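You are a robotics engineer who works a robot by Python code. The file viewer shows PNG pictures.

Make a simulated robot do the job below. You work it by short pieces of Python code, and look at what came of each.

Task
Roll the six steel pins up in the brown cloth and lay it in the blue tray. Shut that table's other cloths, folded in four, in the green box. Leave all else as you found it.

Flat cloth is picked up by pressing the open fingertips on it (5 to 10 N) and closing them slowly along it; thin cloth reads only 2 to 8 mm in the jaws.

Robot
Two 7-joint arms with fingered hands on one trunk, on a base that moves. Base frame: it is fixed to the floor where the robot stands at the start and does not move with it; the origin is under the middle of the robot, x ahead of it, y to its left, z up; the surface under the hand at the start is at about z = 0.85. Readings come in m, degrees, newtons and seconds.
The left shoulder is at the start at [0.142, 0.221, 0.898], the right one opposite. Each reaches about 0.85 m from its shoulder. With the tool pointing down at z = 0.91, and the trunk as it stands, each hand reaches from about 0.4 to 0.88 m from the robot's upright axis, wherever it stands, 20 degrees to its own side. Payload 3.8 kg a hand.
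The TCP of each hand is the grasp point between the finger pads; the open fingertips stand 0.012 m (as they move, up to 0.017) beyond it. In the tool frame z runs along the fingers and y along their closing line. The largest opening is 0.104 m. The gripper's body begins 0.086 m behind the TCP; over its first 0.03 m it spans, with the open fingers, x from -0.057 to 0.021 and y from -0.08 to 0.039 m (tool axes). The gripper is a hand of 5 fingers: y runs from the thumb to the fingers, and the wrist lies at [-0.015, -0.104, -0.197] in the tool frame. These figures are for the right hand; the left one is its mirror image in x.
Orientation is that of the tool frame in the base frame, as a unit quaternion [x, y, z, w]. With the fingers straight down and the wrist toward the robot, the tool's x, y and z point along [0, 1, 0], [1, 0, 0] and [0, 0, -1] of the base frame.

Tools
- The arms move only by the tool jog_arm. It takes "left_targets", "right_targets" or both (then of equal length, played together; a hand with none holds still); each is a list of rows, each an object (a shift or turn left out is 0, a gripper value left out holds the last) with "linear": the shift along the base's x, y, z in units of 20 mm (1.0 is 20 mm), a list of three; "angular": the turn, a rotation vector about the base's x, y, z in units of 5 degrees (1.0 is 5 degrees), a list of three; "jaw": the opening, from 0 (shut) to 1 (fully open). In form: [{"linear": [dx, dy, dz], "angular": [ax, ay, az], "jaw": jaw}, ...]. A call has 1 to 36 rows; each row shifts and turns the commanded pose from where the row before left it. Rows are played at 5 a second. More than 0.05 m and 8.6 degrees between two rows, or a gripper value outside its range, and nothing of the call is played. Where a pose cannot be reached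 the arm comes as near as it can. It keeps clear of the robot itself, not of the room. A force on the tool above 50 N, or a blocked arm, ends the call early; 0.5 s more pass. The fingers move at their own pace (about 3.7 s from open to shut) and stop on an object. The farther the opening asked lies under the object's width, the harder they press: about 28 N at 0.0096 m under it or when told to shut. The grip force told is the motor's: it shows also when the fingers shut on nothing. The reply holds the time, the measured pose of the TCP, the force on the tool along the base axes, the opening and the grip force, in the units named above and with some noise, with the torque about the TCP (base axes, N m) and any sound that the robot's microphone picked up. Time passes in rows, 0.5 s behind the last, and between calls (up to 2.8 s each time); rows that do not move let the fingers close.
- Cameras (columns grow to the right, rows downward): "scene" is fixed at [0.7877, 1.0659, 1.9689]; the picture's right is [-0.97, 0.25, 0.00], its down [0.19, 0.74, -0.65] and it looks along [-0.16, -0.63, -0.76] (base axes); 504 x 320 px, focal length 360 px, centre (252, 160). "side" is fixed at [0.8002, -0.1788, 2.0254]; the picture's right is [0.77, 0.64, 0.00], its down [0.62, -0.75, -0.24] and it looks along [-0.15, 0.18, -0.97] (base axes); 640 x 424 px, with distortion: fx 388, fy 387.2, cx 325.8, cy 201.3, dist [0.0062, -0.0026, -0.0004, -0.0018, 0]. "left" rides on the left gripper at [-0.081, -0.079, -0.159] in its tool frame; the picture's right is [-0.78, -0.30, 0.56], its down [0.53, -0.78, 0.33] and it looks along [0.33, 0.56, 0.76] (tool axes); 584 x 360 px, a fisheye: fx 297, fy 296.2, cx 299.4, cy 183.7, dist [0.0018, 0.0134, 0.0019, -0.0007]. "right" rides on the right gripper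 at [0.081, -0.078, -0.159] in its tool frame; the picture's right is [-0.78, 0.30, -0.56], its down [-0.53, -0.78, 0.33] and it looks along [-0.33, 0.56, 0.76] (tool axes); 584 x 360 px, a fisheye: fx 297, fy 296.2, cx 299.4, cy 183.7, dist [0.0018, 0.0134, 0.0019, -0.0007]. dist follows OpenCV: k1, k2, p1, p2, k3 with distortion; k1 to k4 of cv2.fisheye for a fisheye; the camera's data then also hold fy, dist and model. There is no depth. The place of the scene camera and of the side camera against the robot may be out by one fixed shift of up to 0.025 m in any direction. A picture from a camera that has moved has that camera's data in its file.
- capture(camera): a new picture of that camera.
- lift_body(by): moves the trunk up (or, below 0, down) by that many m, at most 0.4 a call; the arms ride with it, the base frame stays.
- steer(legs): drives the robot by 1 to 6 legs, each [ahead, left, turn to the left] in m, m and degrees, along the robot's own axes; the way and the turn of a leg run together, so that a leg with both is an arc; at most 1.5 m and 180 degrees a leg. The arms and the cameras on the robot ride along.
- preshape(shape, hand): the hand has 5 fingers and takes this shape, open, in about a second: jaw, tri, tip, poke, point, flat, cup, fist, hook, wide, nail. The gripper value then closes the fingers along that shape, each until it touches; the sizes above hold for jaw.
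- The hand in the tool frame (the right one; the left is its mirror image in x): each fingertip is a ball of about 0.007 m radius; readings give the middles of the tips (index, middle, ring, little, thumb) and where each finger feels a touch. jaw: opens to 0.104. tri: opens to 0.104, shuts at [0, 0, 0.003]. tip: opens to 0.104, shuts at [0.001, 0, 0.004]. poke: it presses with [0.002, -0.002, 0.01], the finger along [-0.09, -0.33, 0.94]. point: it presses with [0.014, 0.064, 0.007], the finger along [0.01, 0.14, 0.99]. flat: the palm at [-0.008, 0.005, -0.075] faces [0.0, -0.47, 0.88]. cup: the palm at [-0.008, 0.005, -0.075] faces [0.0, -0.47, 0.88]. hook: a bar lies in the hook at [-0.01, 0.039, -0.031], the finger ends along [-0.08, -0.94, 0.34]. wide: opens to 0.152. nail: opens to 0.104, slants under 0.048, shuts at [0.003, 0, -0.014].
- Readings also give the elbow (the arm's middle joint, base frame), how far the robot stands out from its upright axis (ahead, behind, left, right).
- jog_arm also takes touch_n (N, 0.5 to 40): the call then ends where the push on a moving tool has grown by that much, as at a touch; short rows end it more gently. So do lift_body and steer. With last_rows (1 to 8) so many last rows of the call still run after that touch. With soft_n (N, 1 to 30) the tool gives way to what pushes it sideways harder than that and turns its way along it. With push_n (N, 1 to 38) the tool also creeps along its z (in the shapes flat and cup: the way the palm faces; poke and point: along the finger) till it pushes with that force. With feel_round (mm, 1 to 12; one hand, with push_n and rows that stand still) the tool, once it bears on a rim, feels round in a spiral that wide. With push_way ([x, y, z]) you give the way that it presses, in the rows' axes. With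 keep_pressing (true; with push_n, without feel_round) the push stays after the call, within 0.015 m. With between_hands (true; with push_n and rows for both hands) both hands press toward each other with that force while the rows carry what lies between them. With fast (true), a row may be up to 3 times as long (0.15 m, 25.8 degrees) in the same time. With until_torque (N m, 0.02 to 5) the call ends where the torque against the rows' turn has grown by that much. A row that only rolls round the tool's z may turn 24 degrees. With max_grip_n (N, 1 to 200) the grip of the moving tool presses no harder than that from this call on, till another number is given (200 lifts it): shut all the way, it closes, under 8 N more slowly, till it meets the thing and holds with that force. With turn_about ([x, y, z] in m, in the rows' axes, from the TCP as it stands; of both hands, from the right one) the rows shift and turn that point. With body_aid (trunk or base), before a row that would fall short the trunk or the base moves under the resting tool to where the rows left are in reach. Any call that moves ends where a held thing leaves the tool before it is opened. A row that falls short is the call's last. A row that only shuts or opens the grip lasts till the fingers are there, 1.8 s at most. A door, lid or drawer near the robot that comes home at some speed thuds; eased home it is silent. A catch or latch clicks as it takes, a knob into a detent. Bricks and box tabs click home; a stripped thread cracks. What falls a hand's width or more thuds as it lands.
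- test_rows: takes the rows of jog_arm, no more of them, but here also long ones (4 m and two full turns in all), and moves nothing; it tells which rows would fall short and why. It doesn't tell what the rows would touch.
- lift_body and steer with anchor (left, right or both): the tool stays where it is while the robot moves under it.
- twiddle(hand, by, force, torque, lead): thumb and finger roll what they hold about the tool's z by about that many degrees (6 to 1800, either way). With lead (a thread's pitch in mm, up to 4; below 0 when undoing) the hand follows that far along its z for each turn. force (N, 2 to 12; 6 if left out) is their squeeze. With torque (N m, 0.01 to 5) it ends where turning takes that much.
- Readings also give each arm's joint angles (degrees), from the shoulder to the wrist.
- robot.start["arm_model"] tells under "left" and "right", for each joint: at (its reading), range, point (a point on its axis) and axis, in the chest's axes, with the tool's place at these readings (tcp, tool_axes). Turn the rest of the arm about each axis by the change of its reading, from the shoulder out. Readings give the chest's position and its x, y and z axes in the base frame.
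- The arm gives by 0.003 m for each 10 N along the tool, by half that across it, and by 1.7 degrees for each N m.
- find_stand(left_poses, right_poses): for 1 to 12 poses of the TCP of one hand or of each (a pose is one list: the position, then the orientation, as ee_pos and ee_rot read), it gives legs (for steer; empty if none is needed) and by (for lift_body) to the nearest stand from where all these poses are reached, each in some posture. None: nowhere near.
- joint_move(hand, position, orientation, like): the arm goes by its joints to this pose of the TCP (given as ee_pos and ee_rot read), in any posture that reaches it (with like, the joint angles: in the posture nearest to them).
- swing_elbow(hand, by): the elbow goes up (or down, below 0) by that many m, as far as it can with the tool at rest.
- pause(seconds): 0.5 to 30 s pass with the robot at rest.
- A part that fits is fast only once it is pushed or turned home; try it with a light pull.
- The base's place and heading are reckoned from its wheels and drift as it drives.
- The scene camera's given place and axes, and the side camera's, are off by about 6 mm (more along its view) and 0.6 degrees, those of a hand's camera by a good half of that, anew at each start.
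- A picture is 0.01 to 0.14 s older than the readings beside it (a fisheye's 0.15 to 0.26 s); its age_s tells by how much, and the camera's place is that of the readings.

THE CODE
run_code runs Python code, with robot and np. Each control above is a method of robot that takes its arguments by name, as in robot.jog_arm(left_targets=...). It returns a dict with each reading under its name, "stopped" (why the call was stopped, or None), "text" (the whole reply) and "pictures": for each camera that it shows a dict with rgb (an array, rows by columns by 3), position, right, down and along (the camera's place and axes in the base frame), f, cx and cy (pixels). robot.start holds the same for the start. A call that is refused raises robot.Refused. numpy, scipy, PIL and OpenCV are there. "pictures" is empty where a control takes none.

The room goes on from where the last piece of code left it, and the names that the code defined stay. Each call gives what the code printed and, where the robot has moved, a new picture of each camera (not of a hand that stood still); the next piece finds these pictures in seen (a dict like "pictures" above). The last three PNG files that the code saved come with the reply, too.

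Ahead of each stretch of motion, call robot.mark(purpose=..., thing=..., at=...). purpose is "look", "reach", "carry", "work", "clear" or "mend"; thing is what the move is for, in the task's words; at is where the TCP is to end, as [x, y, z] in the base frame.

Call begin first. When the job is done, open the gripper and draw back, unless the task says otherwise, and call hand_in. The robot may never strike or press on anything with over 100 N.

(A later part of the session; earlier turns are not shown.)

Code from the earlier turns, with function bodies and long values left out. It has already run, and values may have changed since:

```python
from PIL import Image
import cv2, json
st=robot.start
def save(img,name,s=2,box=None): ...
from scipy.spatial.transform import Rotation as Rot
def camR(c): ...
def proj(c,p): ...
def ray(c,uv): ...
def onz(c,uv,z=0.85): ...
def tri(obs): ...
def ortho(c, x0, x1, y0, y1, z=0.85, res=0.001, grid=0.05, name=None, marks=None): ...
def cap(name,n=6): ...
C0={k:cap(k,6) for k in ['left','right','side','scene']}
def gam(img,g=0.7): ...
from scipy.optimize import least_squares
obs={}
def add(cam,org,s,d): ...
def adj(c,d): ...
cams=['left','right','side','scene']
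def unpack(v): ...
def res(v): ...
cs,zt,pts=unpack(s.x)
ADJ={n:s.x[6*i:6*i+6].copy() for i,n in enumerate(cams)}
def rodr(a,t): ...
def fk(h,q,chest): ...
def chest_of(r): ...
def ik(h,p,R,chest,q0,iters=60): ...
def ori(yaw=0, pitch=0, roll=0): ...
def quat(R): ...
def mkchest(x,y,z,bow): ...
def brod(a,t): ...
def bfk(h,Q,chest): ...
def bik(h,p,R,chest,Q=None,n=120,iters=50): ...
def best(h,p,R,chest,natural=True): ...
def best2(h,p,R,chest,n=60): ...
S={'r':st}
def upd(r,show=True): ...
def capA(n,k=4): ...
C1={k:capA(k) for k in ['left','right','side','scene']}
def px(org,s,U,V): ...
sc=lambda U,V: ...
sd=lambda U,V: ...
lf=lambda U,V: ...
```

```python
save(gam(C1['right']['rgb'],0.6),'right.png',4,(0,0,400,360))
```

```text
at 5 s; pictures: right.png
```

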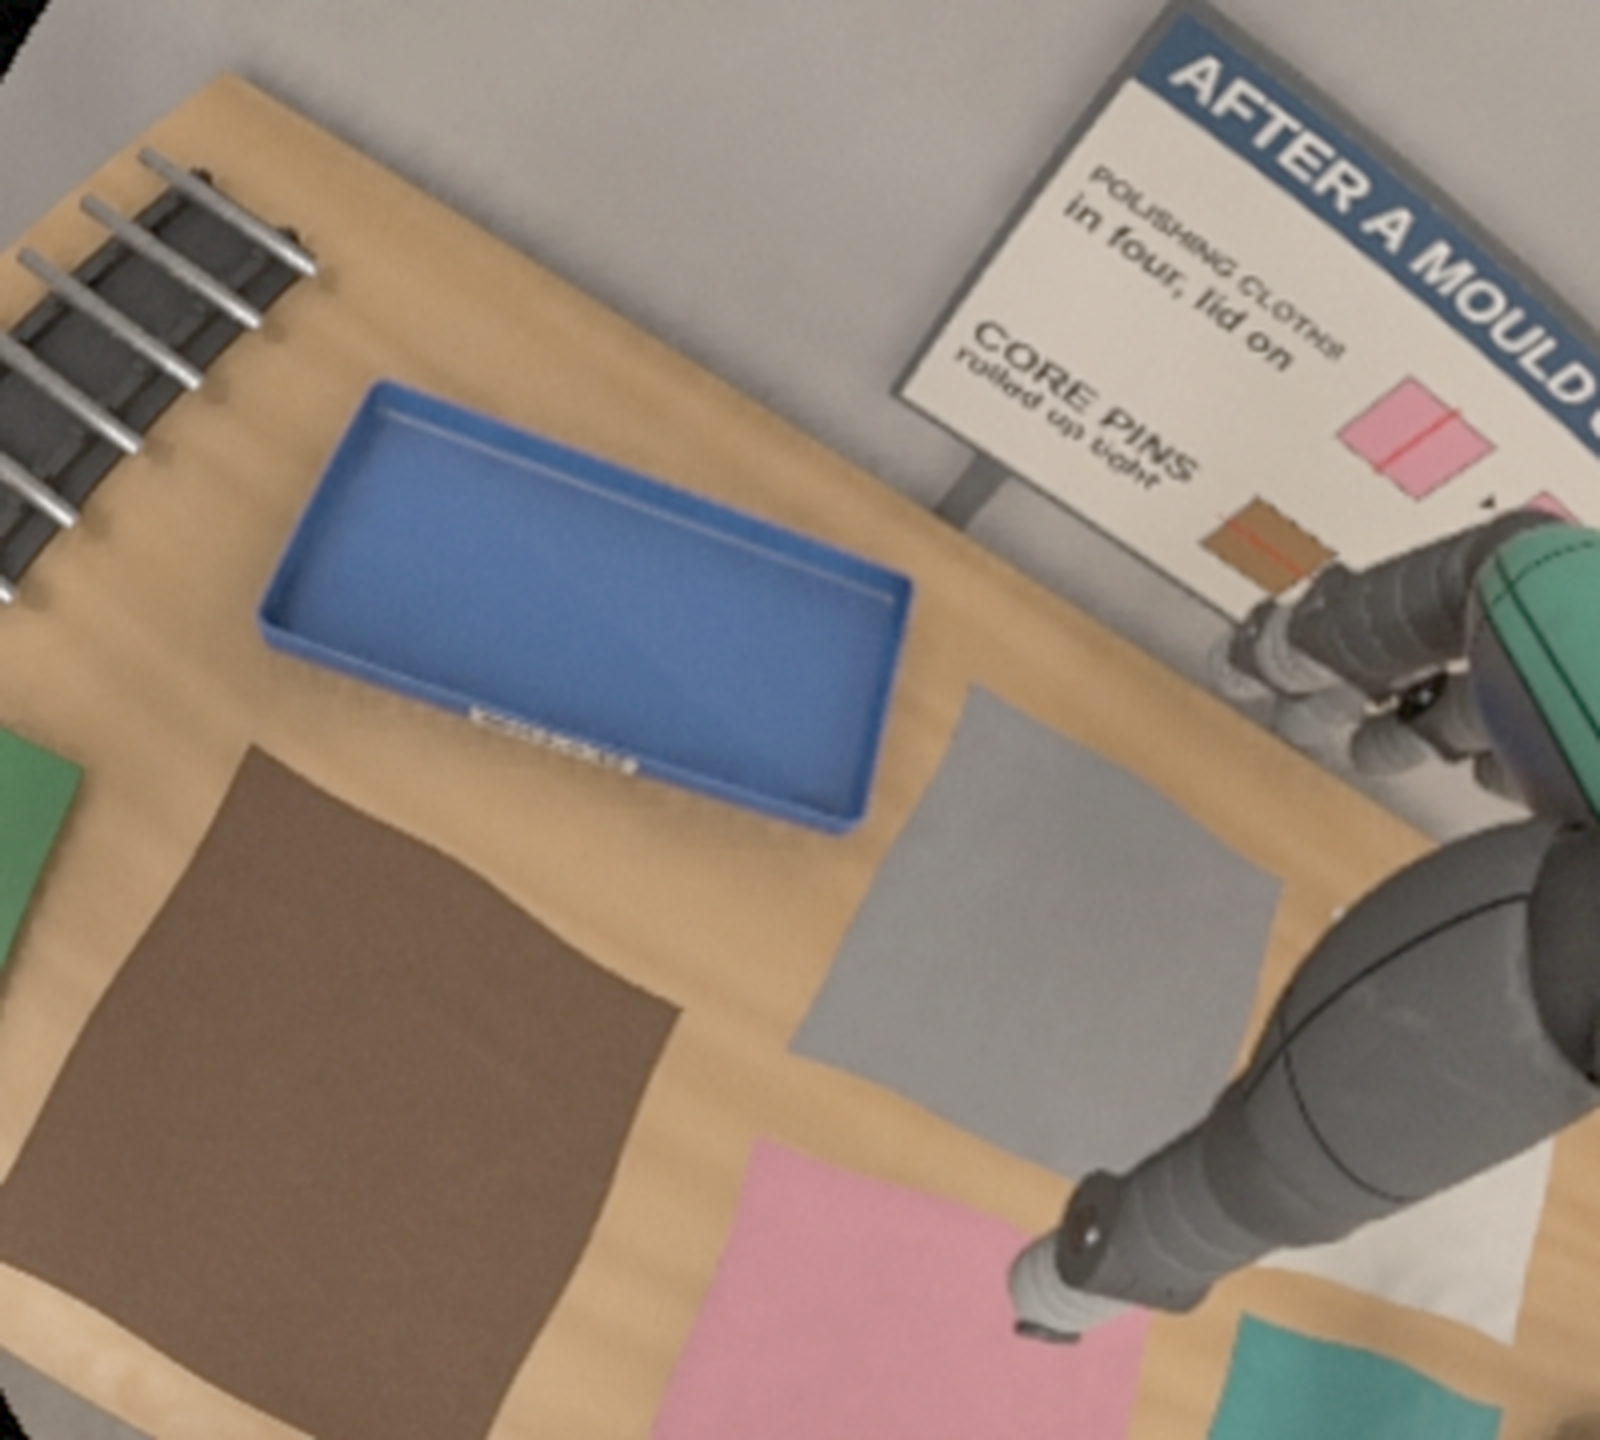

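```python
add('left1',(230,0),4,dict(bFL=(667,570),bNL=(940,990),bFR=(1010,323),bNR=(1345,686),gNL=(1070,269),gFL=(828,78),gNR=(1320,92),kFL=(1128,316),kFR=(1362,112),lFR=(621,708),lNR=(842,950),lNL=(562,1186),lFL=(382,926),knob=(580,929),p1R=(453,726),p1L=(242,865),p2R=(418,664),p2L=(218,801),p6R=(302,457),p3R=(384,603),p4R=(355,549),p5R=(326,500),wNL=(1367,51),TFL=(93,540),yFL=(424,405),yFR=(735,86),yNR=(910,152),yNL=(588,522)))
add('right1',(0,0),4,dict(bFL=(251,742),bFR=(684,1008),gNL=(788,1049),gFL=(972,682),gFR=(1284,880),kFL=(756,1136),tFL=(1243,1313),tFR=(1503,1409),wNR=(1513,1346),lFR=(83,768),TFL=(228,70),p6R=(313,268),p5R=(256,321),p4R=(196,383),p3R=(135,448),p2R=(70,520),p1R=(8,596),p6L=(142,155),p5L=(85,202),p4L=(22,255),yFL=(380,379),yFR=(912,579),yNR=(855,822),yNL=(260,615)))
add('side',(0,0),2.5,dict(yFL=(1108,384),yNL=(995,340),yNR=(888,583),yFR=(1012,634)))
add('scene',(0,0),3,dict(yFL=(585,661),yNL=(699,604),yNR=(588,432),yFR=(482,474)))
obs['kFL']=[o for o in obs['kFL'] if o[0]!='side']
VW=dict(C0); VW['left1']=C1['left']; VW['right1']=C1['right']
keys=list(obs); flat=[k for k in keys if k[0] in 'bgktwT' and k!='knob']
def adjm(c,d):
    R=camR(c); return adj(c,np.r_[d[:3]@R,d[3:6]@R])
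def unpack(v):
    cs={}
    cs['side']=adj(VW['side'],v[12:18]); cs['scene']=adj(VW['scene'],v[18:24])
    for j,n in enumerate(['left','left1','right','right1']):
        cs[n]=adj(adjm(VW[n],v[0:6] if j<2 else v[6:12]),v[24+6*j:30+6*j])
    return cs,v[48],{k:v[49+3*i:52+3*i] for i,k in enumerate(keys)}
def res(v):
    cs,zt,pts=unpack(v); r=[]
    for k in keys:
        for n,uv in obs[k]: r+=list((proj(cs[n],pts[k])-uv)/0.5)
        if k in flat: r.append((pts[k][2]-zt-(0 if k[0]=='T' else 0.001))/0.001)
    for i in range(8):
        sp,sr=[(0.002,0.35),(0.002,0.35),(0.015,0.6),(0.015,0.6),(0.002,0.15),(0.002,0.15),(0.002,0.15),(0.002,0.15)][i]
        r+=list(v[6*i:6*i+3]/sp)+list(v[6*i+3:6*i+6]/np.radians(sr))
    r.append((zt-0.85)/0.01)
    return np.array(r)
v0=np.r_[np.zeros(48),0.85,np.concatenate([onz(VW[obs[k][0][0]],obs[k][0][1]) for k in keys])]
s=least_squares(res,v0,loss='soft_l1'); cs,zt,pts=unpack(s.x)
print(zt,np.sqrt(np.mean(s.fun**2)))
for i in range(8): print(i,s.x[6*i:6*i+3],np.degrees(s.x[6*i+3:6*i+6]))
for k in keys: print(k,pts[k],max(abs(proj(cs[n],pts[k])-uv).max() for n,uv in obs[k]).round(1))
ADJ={n:s.x[6*i:6*i+6].copy() for i,n in enumerate(cams)}
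def fixc(n,c): return adj(c,ADJ[n]) if n in('side','scene') else adjm(c,ADJ[n])
def capA(n,k=4): return fixc(n,cap(n,k))
```

```text
0.8527162712141375 0.6837822784133937
0 [-0.0018  0.0004 -0.    ] [ 0.208   0.2205 -0.4477]
1 [0.001  0.0012 0.0007] [-0.1274 -0.1515  0.1275]
2 [ 0.0032  0.0075 -0.0161] [ 0.0428 -0.4677  0.2226]
3 [ 0.0005  0.0043 -0.0103] [-0.2154  0.3903  0.5248]
4 [-0.0008  0.0014 -0.    ] [ 0.0946 -0.0031  0.2393]
5 [0.0009 0.0001 0.0007] [-0.5708 -0.0209 -0.1883]
6 [ 0.0003 -0.      0.0003] [ 0.0125  0.0124 -0.024 ]
7 [-0.0004 -0.0021 -0.0008] [0.0131 0.0111 0.0033]
bFL [0.6283 0.3164 0.8554] 1.0
bNL [0.3474 0.3112 0.8535] 0.3
lFR [0.5658 0.3798 0.8641] 0.3
lNR [0.388  0.3431 0.8627] 0.4
p1R [0.6047 0.4653 0.882 ] 0.2
p2R [0.6547 0.4671 0.881 ] 0.5
p3R [0.7063 0.4682 0.8807] 0.7
p4R [0.7563 0.4698 0.8806] 0.4
p5R [0.8063 0.4712 0.8807] 0.7
p6R [0.8548 0.4723 0.8805] 0.6
p3L [0.7022 0.6222 0.8821] 0.2
p4L [0.752  0.624  0.8819] 0.2
p5L [0.8021 0.6246 0.8817] 0.3
p6L [0.8502 0.626  0.8818] 0.4
lNL [0.3512 0.5215 0.8627] 0.4
lFL [0.5292 0.5584 0.8629] 0.6
p1L [0.6015 0.619  0.8847] 0.2
p2L [0.6516 0.6206 0.8835] 0.1
knob [0.4581 0.45   0.8919] 0.3
bFR [0.6356 0.0568 0.8539] 0.8
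gNL [ 0.6431 -0.0006  0.8529] 0.5
gFL [ 0.8915 -0.0001  0.8541] 0.6
gNR [ 0.6437 -0.2452  0.8539] 0.5
kFL [ 0.5951 -0.0036  0.8537] 0.6
kFR [ 0.6125 -0.2507  0.8543] 0.4
tFL [ 0.6185 -0.3129  0.8531] 0.8
gFR [ 0.8948 -0.2465  0.8535] 0.3
kNR [ 0.3718 -0.2669  0.8537] 0.0
tFR [ 0.6162 -0.5584  0.8536] 0.5
tNR [ 0.3667 -0.5532  0.8537] 0.0
tNL [ 0.3701 -0.3093  0.8537] 0.0
wNL [ 0.6489 -0.3049  0.8534] 0.3
wFL [ 0.8991 -0.295   0.8539] 0.4
wNR [ 0.6625 -0.5505  0.8538] 0.6
TNL [0.3018 0.6423 0.8526] 0.1
TFL [0.9556 0.6695 0.8525] 1.2
TNR [ 0.3631 -0.8455  0.8527] 0.1
bNR [0.355  0.0521 0.8537] 0.1
kNL [ 0.3509 -0.0232  0.8537] 0.0
wFR [ 0.913  -0.5447  0.8537] 0.0
TFR [ 1.015  -0.8073  0.8527] 0.0
yFL [0.819  0.3841 0.8859] 1.1
yFR [0.9119 0.0659 0.8788] 0.7
yNR [0.7643 0.0236 0.8794] 1.3
yNL [0.6749 0.3435 0.8835] 3.2
at 5 s; pictures: none, as the robot has not moved
```

```python
from scipy.spatial.transform import Slerp
from scipy.interpolate import PchipInterpolator
def pose(h,r=None):
    r=r or S['r']; return np.array(r[h+'_ee_pos']),Rot.from_quat(r[h+'_ee_rot']).as_matrix()
def W(p,R=None,w=None): return dict(p=np.array(p,float),R=R,w=w)
def sample(h,wps,n=None,step=0.042,ang=7.5,ease=True,start=None):
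    """smooth (no overshoot) path through waypoints; returns poses and openings"""
    p0,R0_=start if start is not None else pose(h)
    ps=[p0];Rs=[R0_];ws=[None]
    for w in wps:
        ps.append(w['p']); Rs.append(w['R'] if w['R'] is not None else Rs[-1]); ws.append(w['w'])
    d=[max(np.linalg.norm(ps[i+1]-ps[i])/step,np.degrees(Rot.from_matrix(Rs[i+1]@Rs[i].T).magnitude())/ang,0.3) for i in range(len(wps))]
    u=np.r_[0,np.cumsum(d)]; T=u[-1]
    f=PchipInterpolator(u,np.array(ps)); sl=Slerp(u,Rot.from_matrix(np.array(Rs)))
    m=n or max(1,int(np.ceil(T+(1.5 if ease else 0))))
    while True:
        v=np.ones(m)
        if ease and m>=4: v[0]=0.55; v[-1]=0.35; v[-2]=0.7
        t=np.clip(np.cumsum(v)/v.sum()*T,0,T)
        Pp=f(t); RR=sl(t).as_matrix()
        dp=np.linalg.norm(np.diff(np.r_[[p0],Pp],axis=0),axis=1).max()
        RA=np.r_[[R0_],RR]; da=np.degrees(Rot.from_matrix(RA[1:]@RA[:-1].transpose(0,2,1)).magnitude()).max()
        if (dp<=0.0495 and da<=8.5) or n: break
        m+=1
    ww=[]
    for tt in t:
        i=min(np.searchsorted(u,tt-1e-9),len(wps)); i=max(i,1)
        c=[x for x in ws[:i+1] if x is not None]; ww.append(c[-1] if c else None)
    return (p0,R0_),Pp,RR,ww
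WMAX={'left':0.104,'right':0.104}
def torows(h,start,Pp,RR,ww):
    p,R=start; rows=[]
    for q,Q,w in zip(Pp,RR,ww):
        row={'linear':[float(x) for x in (q-p)/0.02],'angular':[float(x) for x in np.degrees(Rot.from_matrix(Q@R.T).as_rotvec())/5]}
        if w is not None: row['jaw']=float(np.clip(w/WMAX[h],0,1))
        rows.append(row); p,R=q,Q
    return rows
def plan(left=None,right=None,hold=0,**k):
    d={h:w for h,w in (('left',left),('right',right)) if w}
    sm={h:sample(h,w,**k) for h,w in d.items()}
    n=max(len(s_[1]) for s_ in sm.values()); k2=dict(k); k2['n']=n
    out={}
    for h,w in d.items():
        s_=sm[h] if len(sm[h][1])==n else sample(h,w,**k2)
        out[h+'_targets']=torows(h,*s_)+[{'linear':[0,0,0]} for _ in range(hold)]
    return out
def brief(r):
    o='t=%.1f stopped=%s'%(r['time'],r['stopped'])
    for h in ('left','right'):
        o+='\n %s pos %s F %s w %.4f g %.1f q %s el %s'%(h,np.array(r[h+'_ee_pos']),r[h+'_force'],r[h+'_width'],r[h+'_grasp_force'],np.round(r[h+'_joint angles']).astype(int),np.round(r[h+'_elbow'],2))
    known=('time','left_ee','right_ee','left_force','right_force','left_ft','right_ft','left_width','right_width','left_grasp','right_grasp','left_shape','right_shape','left_fingertips','right_fingertips','left_joint','right_joint','left_elbow','right_elbow','trunk travel','robot x','stands out','chest')
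    ex=[l for l in r['text'].split('\n') if not l.startswith(known)]
    print(o+('\n  | '+'\n  | '.join(ex) if ex else ''))
def jog(pl,quiet=False,**k):
    r=robot.jog_arm(**pl,**k); S['r']=r
    if not quiet: brief(r)
    return r
def test(pl): print(robot.test_rows(**pl)['text'])
PIN=[(pts['p%dR'%i]+pts['p%dL'%i])/2 for i in range(1,7)]; print(np.array(PIN))
ch=chest_of(S['r']); chb=(ch[0]+[0.115,0.185,0],ch[1])
for p,R in [(PIN[0],ori(1.4)),(PIN[2],ori(1.4)),(PIN[3],ori(1.4,10)),(PIN[4],ori(1.4,15)),(PIN[5],ori(1.4,20)),(PIN[5],ori(1.4,28)),([0.48,0.184,0.865],ori(1.3)),([0.396,0.184,0.865],ori(1.3)),([0.42,0.184,0.92],ori(1.3)),([0.5,0.35,0.94],ori(1.3))]:
    print(p,best('left',p,R,chb))
```

```text
[[0.6031 0.5421 0.8833]
 [0.6532 0.5439 0.8822]
 [0.7043 0.5452 0.8814]
 [0.7542 0.5469 0.8812]
 [0.8042 0.5479 0.8812]
 [0.8525 0.5492 0.8812]]
[0.6031 0.5421 0.8833] (array([  5.,  38.,   1., 106.,  33., -68.,  11.]), 38, array([0.18, 0.59, 1.02]))
[0.7043 0.5452 0.8814] (array([ 46.,  55., -51.,  80.,  51., -50.,  25.]), 64, array([0.28, 0.63, 1.12]))
[0.7542 0.5469 0.8812] (array([ 57.,  53., -68.,  72.,  48., -33.,  34.]), 70, array([0.31, 0.62, 1.14]))
[0.8042 0.5479 0.8812] (array([ 62.,  45., -71.,  58.,  50., -25.,  29.]), 56, array([0.34, 0.59, 1.14]))
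[0.8525 0.5492 0.8812] (array([  78.,   32., -112.,   36.,   86.,   -6.,   23.]), 34, array([0.39, 0.54, 1.17]))
[0.8525 0.5492 0.8812] (array([  72.,   37., -100.,   42.,  -14.,   -6.,  113.]), 40, array([0.37, 0.56, 1.15]))
[0.48, 0.184, 0.865] (array([ 10.,  13., -50., 119., -15., -90.,  51.]), 25, array([0.19, 0.45, 0.96]))
[0.396, 0.184, 0.865] (array([ 19.,  26., -72., 130., -12., -99.,  73.]), 14, array([0.23, 0.51, 0.99]))
[0.42, 0.184, 0.92] (array([   4.,   12.,  -54.,  133.,  -23., -102.,   48.]), 11, array([0.16, 0.44, 0.96]))
[0.5, 0.35, 0.94] (array([  34.,   62.,  -54.,  137., -154.,   81., -112.]), 7, array([0.24, 0.65, 1.12]))
at 5 s; pictures: none, as the robot has not moved
```

```python
robot.mark(purpose='reach',thing='steel pins',at=[0.603,0.542,0.883])
r=upd(robot.steer(legs=[[0.10,0.185,0]]))
```

```text
time: 6.8
left_ee_pos: [0.438, 0.5898, 1.2857]
left_ee_rot: [0.71, 0.704, -0.001, -0.006]
left_force: [-0.1, -0.1, 0.4]
left_ft_torque: [0.03, 0.0, 0.01]
left_width: 0.1036
left_grasp_force: 0.0
left_shape: jaw
left_fingertips: [[-0.0063, 0.058, 0.0028], [0.0105, 0.0595, 0.0034], [0.0279, 0.0597, 0.0], [0.0426, 0.0569, -0.0194], [-0.0004, -0.0592, 0.0017]]
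left_joint angles: [-11.9, 83.4, 64.7, 117.1, 92.3, -103.7, 21.2]
left_elbow: [0.1359, 0.696, 1.2381]
right_ee_pos: [0.6939, 0.2111, 1.302]
right_ee_rot: [0.708, 0.707, 0.001, -0.001]
right_force: [0.2, 0.3, 0.3]
right_ft_torque: [-0.05, 0.05, -0.03]
right_width: 0.1036
right_grasp_force: 0.1
right_shape: jaw
right_fingertips: [[0.006, 0.0578, 0.0038], [-0.0114, 0.0589, 0.0044], [-0.0279, 0.0592, 0.0005], [-0.0441, 0.057, -0.0192], [-0.0004, -0.0586, 0.0018]]
right_joint angles: [120.5, 4.6, -88.7, 54.2, -97.8, 84.9, -130.1]
right_elbow: [0.383, -0.034, 1.385]
trunk travel left (down, up): [-0.321, 0.135]
robot x, y, heading: [0.0987, 0.1828, -0.1]
stands out: [0.67, 0.39, 0.58, 0.35]
chest position: [0.0843, 0.1813, 1.25]
chest axes: [[0.9988, -0.0023, -0.0497], [0.0023, 1.0, 0.0002], [0.0497, -0.0004, 0.9988]]
at 7 s; pictures: scene, right, left, side
```

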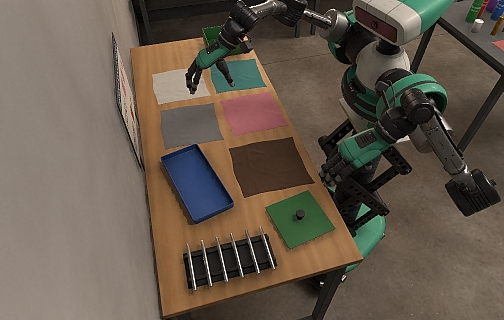

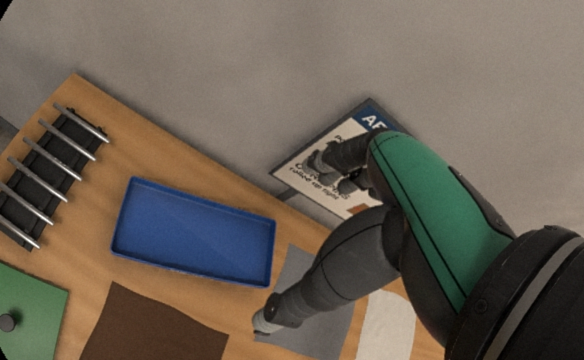

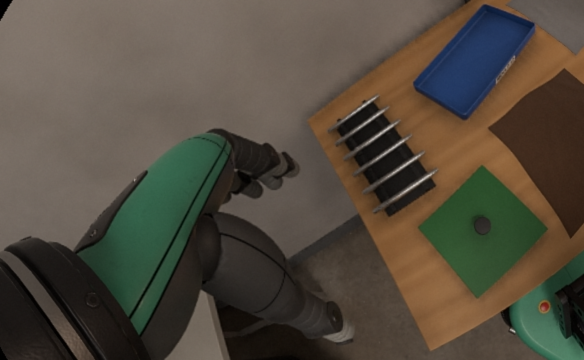

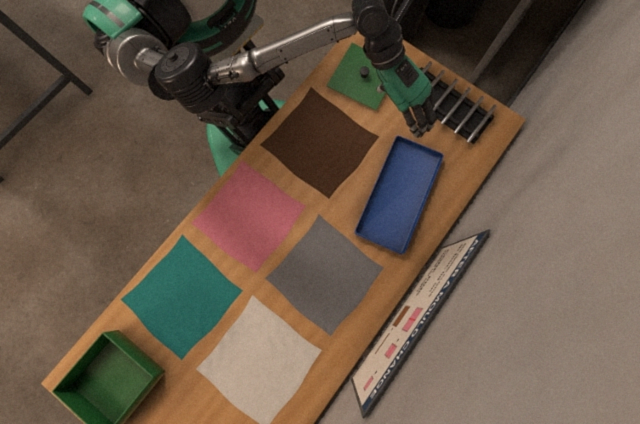

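```python
pl=plan(left=[W([0.55,0.555,1.06],ori(1.4),0.04),W([0.603,0.542,0.935],ori(1.4))],right=[W([0.52,-0.06,1.0],ori(45),0.045)])
print(len(pl['left_targets'])); test(pl)
ch=chest_of(S['r'])
print(best('right',[0.52,-0.06,1.0],ori(45),ch))
def handcam(h,p,R):
    sx=1 if h=='right' else -1
    c=dict(C0[h]); c0=C0[h]; p0,Rr0=pose(h,st)
    c['position']=p+R@Rr0.T@(c0['position']-p0)
    for k in ['right','down','along']: c[k]=R@Rr0.T@c0[k]
    return c
print(proj(handcam('right',np.array([0.52,-0.06,1.0]),ori(45)),[[0.35,0.05,.85],[0.35,0.31,.85],[0.63,0.31,.85],[0.63,0.05,.85]]))
```

```text
13
right hand would fall short: row 11, 12, 13 (row 11: joint 7 at its end (1 is at the shoulder); short by 0.012 m and 1.0 degrees; another posture of the arm reaches the last pose; with body_aid the robot looks for a place from which the rows are in reach)
left fingertips at the last pose, as now bent (base frame): [[0.661, 0.538, 0.932], [0.661, 0.555, 0.931], [0.662, 0.572, 0.935], [0.659, 0.587, 0.954], [0.544, 0.541, 0.933]]
right fingertips at the last pose, as now bent (base frame): [[0.557, -0.015, 0.998], [0.569, -0.026, 0.997], [0.581, -0.038, 1.001], [0.591, -0.05, 1.02], [0.478, -0.102, 0.999]]
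(array([ 11.,  44.,   1., 122.,  65., -85., -18.]), 22, array([ 0.18, -0.24,  1.05]))
[[ 41.1438 195.991 ]
 [ 46.3226  13.401 ]
 [223.2759  18.1216]
 [269.9557 156.9358]]
at 7 s; pictures: scene, side
```

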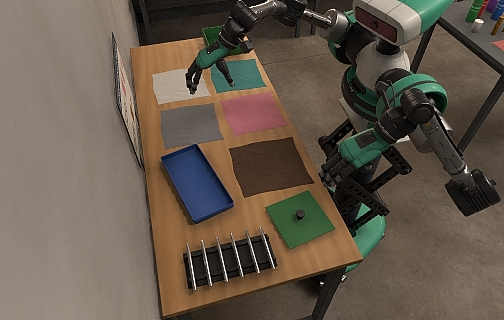

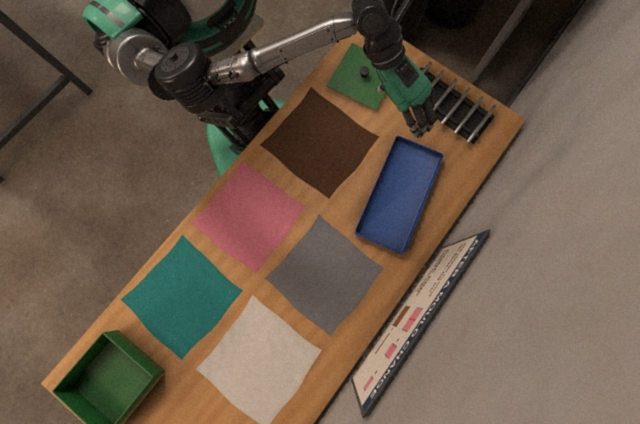

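```python
def jm(h,p,R,like=None):
    k={} if like is None else {'like':[float(x) for x in like]}
    r=robot.joint_move(hand=h,position=[float(x) for x in p],orientation=[float(x) for x in quat(R)],**k); S['r']=r; brief(r); return r
robot.mark(purpose='clear',thing='brown cloth',at=[0.52,-0.06,1.0])
jm('right',[0.52,-0.06,1.0],ori(45),[25,50,-15,122,70,-80,-10])
robot.mark(purpose='reach',thing='steel pin',at=[0.603,0.542,0.883])
pl=plan(left=[W([0.55,0.555,1.06],ori(1.4),0.04),W([0.603,0.542,0.935],ori(1.4))])
r=jog(pl)
```

```text
t=11.3 stopped=None
 left pos [0.4378 0.5898 1.2857] F [0.2, -0.5, 0.4] w 0.1036 g 0.0 q [ -12   83   65  117   92 -104   21] el [0.14 0.7  1.24]
 right pos [ 0.5195 -0.0597  0.9996] F [0.1, 0.5, 0.5] w 0.1038 g 0.1 q [ 12  58  -6 122  73 -74 -13] el [ 0.18 -0.29  1.1 ]
t=14.4 stopped=None
 left pos [0.6033 0.5421 0.9353] F [0.2, -0.3, 0.3] w 0.0402 g 0.0 q [-52 111  28 106  59 -32  56] el [0.24 0.67 1.29]
 right pos [ 0.52   -0.0597  0.9994] F [0.1, 0.3, 0.4] w 0.1038 g 0.0 q [ 12  58  -6 122  73 -74 -13] el [ 0.18 -0.29  1.1 ]
  | left joints allow a turn about the tool's z of: [10.0, -100.0]
at 14 s; pictures: scene, right, left, side
```

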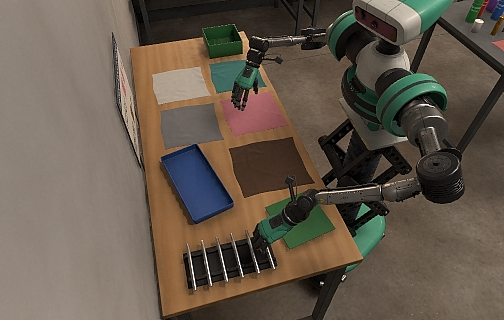

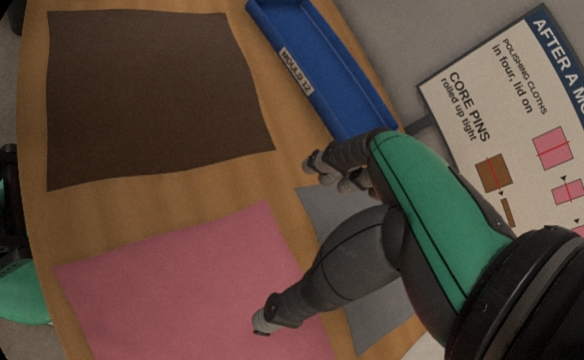

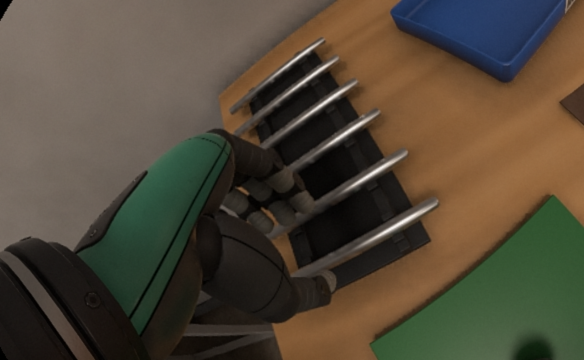

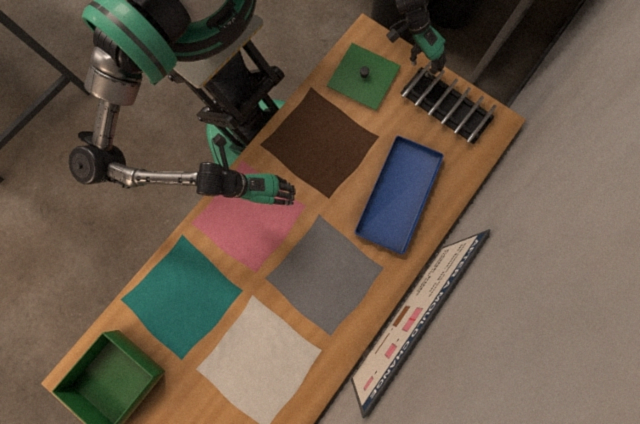

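```python
def overlay(c,name,pts3,s=3,box=None,g=0.7,lines=()):
    box=box or (0,0,c['rgb'].shape[1],c['rgb'].shape[0])
    im=np.array(Image.fromarray(gam(c['rgb'],g)).crop(box).resize((int((box[2]-box[0])*s),int((box[3]-box[1])*s)),Image.BICUBIC))
    f=lambda p:tuple(int(round(v)) for v in (proj(c,p)+0.5-np.array(box[:2]))*s)
    for p in pts3: cv2.drawMarker(im,f(p),(255,0,0),cv2.MARKER_CROSS,10,1)
    for a,b in lines:
        q=[f(np.array(a)*(1-t)+np.array(b)*t) for t in np.linspace(0,1,12)]
        for i in range(11): cv2.line(im,q[i],q[i+1],(0,255,255),1)
    Image.fromarray(im).save(name)
def tips(h,r=None):
    r=r or S['r']; p,R=pose(h,r); return np.array(r[h+'_fingertips'])@R.T+p
cl=capA('left'); cr=capA('right')
overlay(cl,'l.png',list(tips('left'))+[pts[k] for k in pts if k[0] in 'pl'],5,(200,20,480,340),lines=[(pts['p%dR'%i],pts['p%dL'%i]) for i in range(1,7)])
overlay(cr,'r.png',list(tips('right'))+[pts[k] for k in pts if k[0] in 'bkg'],3,(0,0,400,360))
print(S['r']['left_fingertips'])
```

```text
[[-0.0056, 0.0272, 0.0041], [0.0113, 0.027, 0.0036], [0.0268, 0.0281, -0.0005], [0.0423, 0.0298, -0.012], [-0.0001, -0.028, 0.0038]]
at 14 s; pictures: l.png, r.png
```

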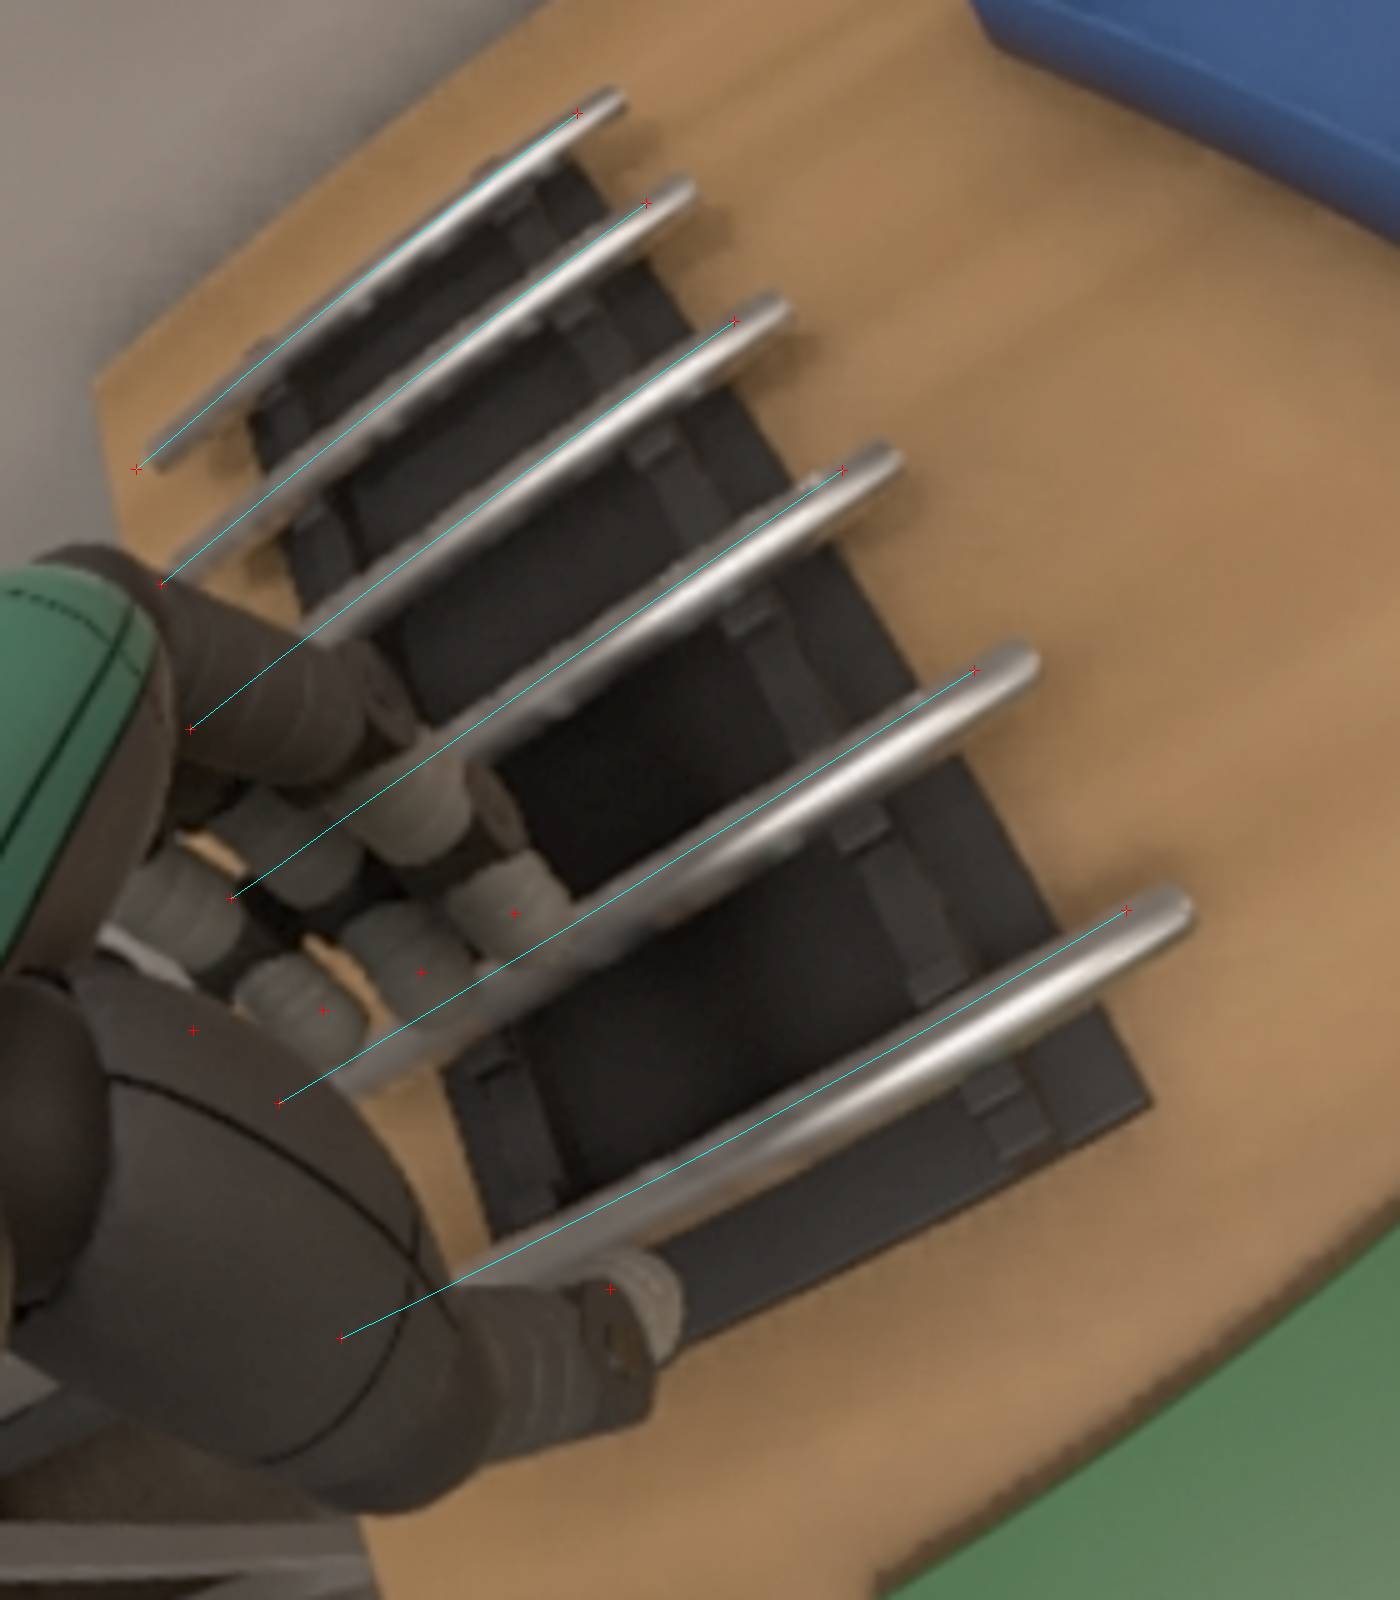

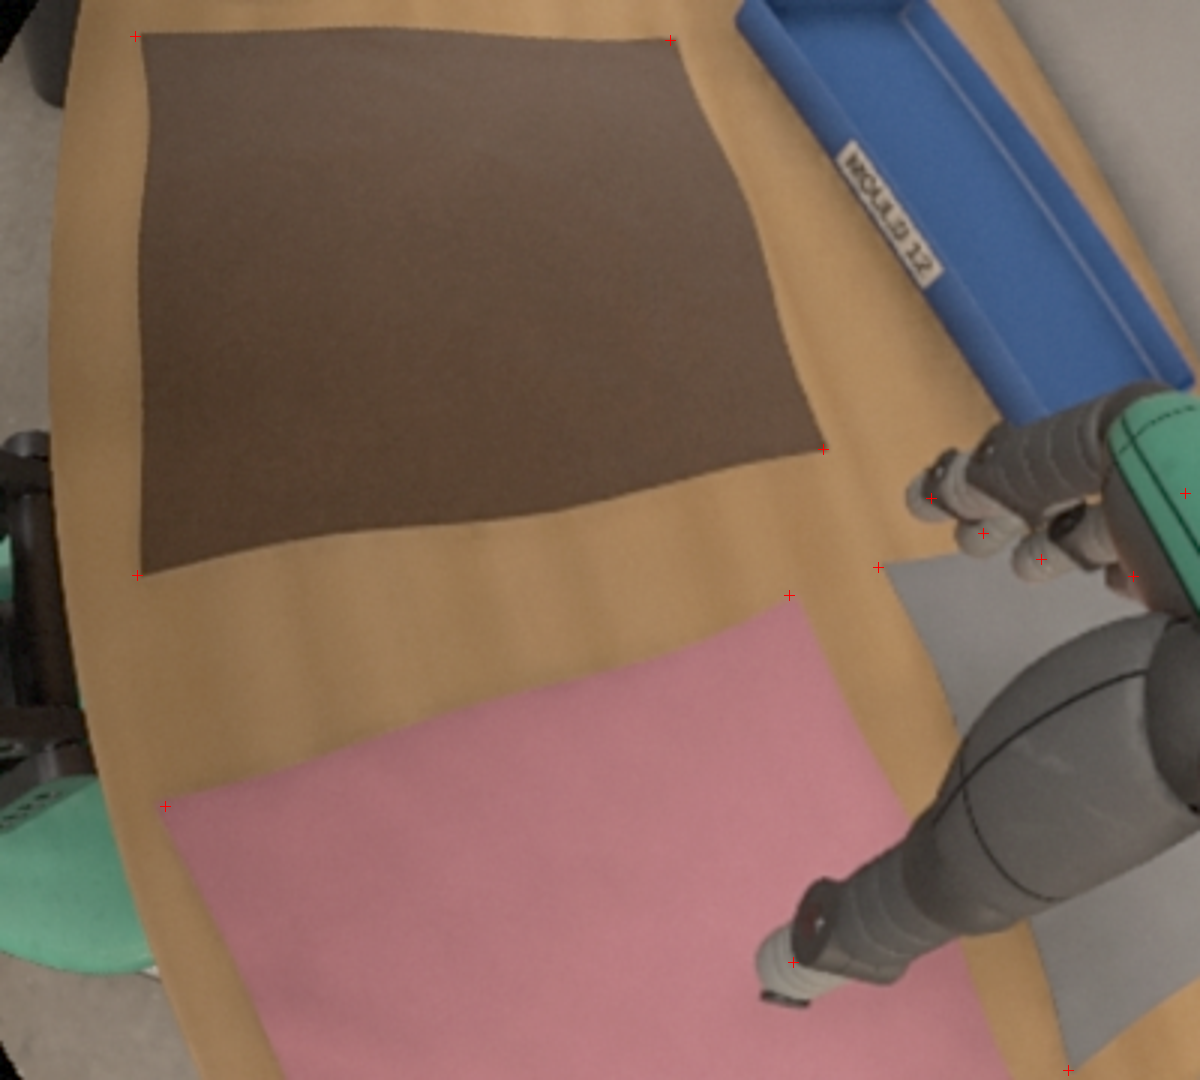

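```python
robot.mark(purpose='reach',thing='steel pin',at=[0.602,0.538,0.882])
r=robot.swing_elbow(hand='left',by=-0.17); S['r']=r; brief(r)
cl2=capA('left')
overlay(cl2,'l.png',list(tips('left'))+[pts[k] for k in pts if k[0] in 'pl'],5,(200,20,480,340),lines=[(pts['p%dR'%i],pts['p%dL'%i]) for i in range(1,7)])
```

```text
t=15.4 stopped=None
 left pos [0.6038 0.543  0.9366] F [-0.1, 0.0, 0.1] w 0.0402 g 0.1 q [-61 105  42 107  60 -37  50] el [0.22 0.68 1.27]
 right pos [ 0.5202 -0.0607  0.9998] F [0.1, 0.4, 0.3] w 0.1038 g 0.0 q [ 12  58  -5 122  74 -74 -13] el [ 0.18 -0.29  1.1 ]
  | left hand out of reach, approached as far as the arm can: row 1
at 15 s; pictures: scene, side, l.png
```

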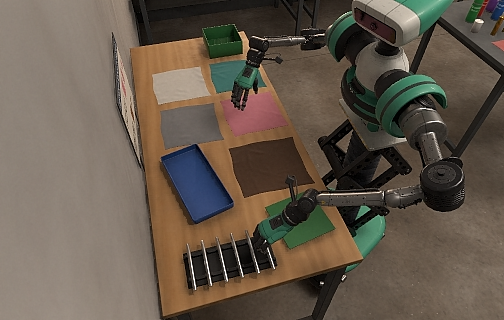

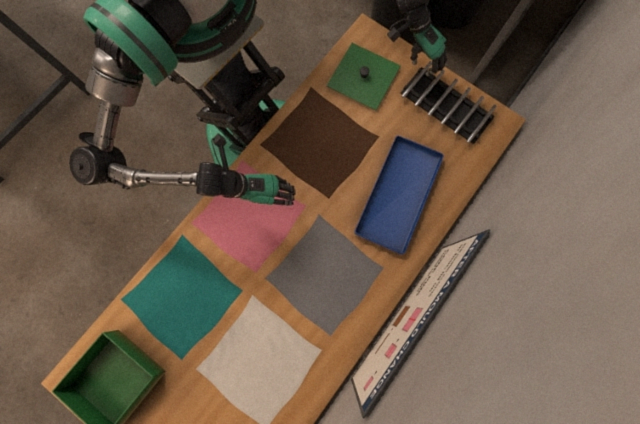

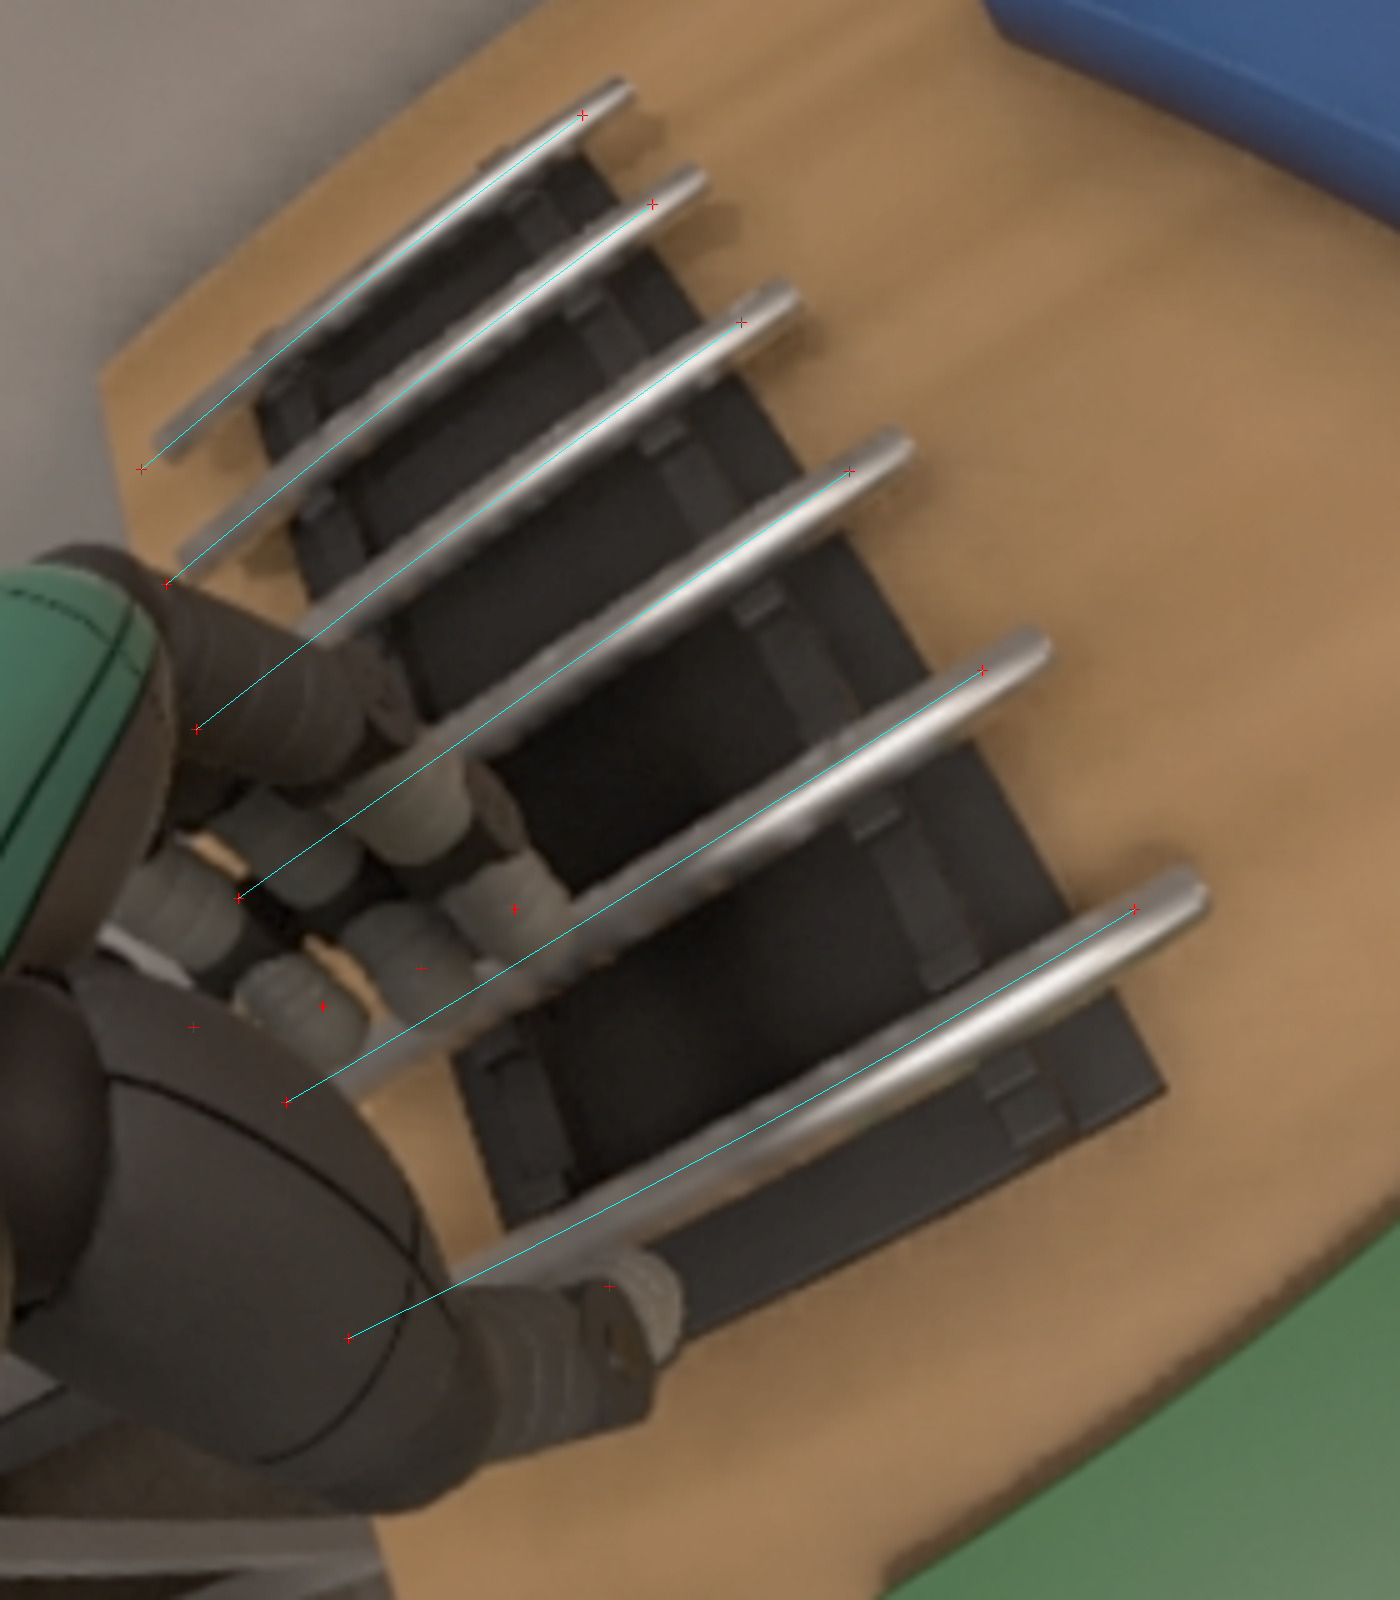

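```python
ch=chest_of(S['r']); q0=np.array(S['r']['left_joint angles'])
Q,mg,Pj=bik('left',np.array([0.602,0.537,0.94]),ori(1.4),ch,n=300)
k=(Q[:,1]<85)&(Q[:,5]<0)&(Pj[:,3,2]>1.03)&(Q[:,0]<100)
Q=Q[k];Pj=Pj[k]; o=np.argsort(Pj[:,3,2])
for i in o[::max(1,len(o)//14)]:
    tp=bfk('left',q0+(Q[i]-q0)*np.linspace(0,1,21)[:,None],ch)[0]
    print(Q[i].round(),Pj[i,3].round(2),'min',tp.min(0).round(3),'max',tp.max(0).round(3))
```

```text
[ 12.  49.  -5. 108.  41. -72.  19.] [0.19 0.62 1.06] min [0.551 0.537 0.928] max [0.603 0.678 0.961]
[ 15.  59. -13. 108.  46. -65.  26.] [0.19 0.65 1.1 ] min [0.559 0.537 0.932] max [0.603 0.661 0.958]
[ 17.  63. -18. 108.  48. -63.  29.] [0.19 0.66 1.12] min [0.562 0.537 0.933] max [0.603 0.656 0.957]
[ 18.  64. -19. 108.  48. -62.  30.] [0.19 0.66 1.12] min [0.563 0.537 0.933] max [0.603 0.654 0.957]
[ 19.  65. -20. 108.  49. -62.  30.] [0.19 0.66 1.12] min [0.563 0.537 0.933] max [0.603 0.653 0.956]
[ 28.  72. -34. 108.  52. -56.  35.] [0.19 0.67 1.16] min [0.567 0.537 0.935] max [0.603 0.645 0.955]
[ 36.  75. -44. 108.  53. -54.  38.] [0.2  0.68 1.17] min [0.568 0.537 0.935] max [0.603 0.643 0.955]
[ 42.  76. -50. 108.  54. -52.  39.] [0.2  0.68 1.18] min [0.567 0.537 0.934] max [0.603 0.643 0.955]
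[ 42.  76. -51. 108.  54. -52.  39.] [0.2  0.68 1.18] min [0.567 0.537 0.934] max [0.603 0.643 0.955]
[ 50.  77. -60. 108.  55. -51.  41.] [0.2  0.68 1.19] min [0.567 0.537 0.933] max [0.603 0.643 0.955]
[ 54.  78. -65. 108.  55. -50.  41.] [0.2  0.68 1.2 ] min [0.566 0.537 0.933] max [0.603 0.643 0.954]
[ 57.  78. -68. 108.  55. -49.  42.] [0.2  0.68 1.2 ] min [0.566 0.537 0.932] max [0.603 0.644 0.954]
[ 78.  79. -91. 108.  56. -46.  45.] [0.21 0.68 1.22] min [0.563 0.537 0.928] max [0.603 0.646 0.954]
[  86.   79. -100.  108.   57.  -45.   46.] [0.21 0.68 1.23] min [0.562 0.537 0.925] max [0.603 0.646 0.953]
[  99.   78. -115.  108.   58.  -43.   48.] [0.21 0.68 1.24] min [0.56  0.537 0.92 ] max [0.603 0.645 0.952]
at 15 s; pictures: none, as the robot has not moved
```

```python
robot.mark(purpose='mend',thing='steel pin',at=[0.602,0.537,0.94])
jm('left',[0.602,0.537,0.94],ori(1.4),[15,59,-13,108,46,-65,26])
cl2=capA('left')
overlay(cl2,'l.png',list(tips('left'))+[pts[k] for k in pts if k[0] in 'pl'],5,(200,20,480,340),lines=[(pts['p%dR'%i],pts['p%dL'%i]) for i in range(1,7)])
```

```text
t=18.6 stopped=None
 left pos [0.6027 0.5368 0.9408] F [0.0, 0.1, 0.6] w 0.0402 g 0.2 q [ 15  59 -13 108  45 -66  26] el [0.19 0.65 1.1 ]
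 right pos [ 0.5198 -0.0607  0.9997] F [0.1, 0.1, -0.2] w 0.1038 g 0.0 q [ 12  58  -5 122  73 -74 -13] el [ 0.18 -0.28  1.1 ]
at 19 s; pictures: scene, left, side, l.png
```

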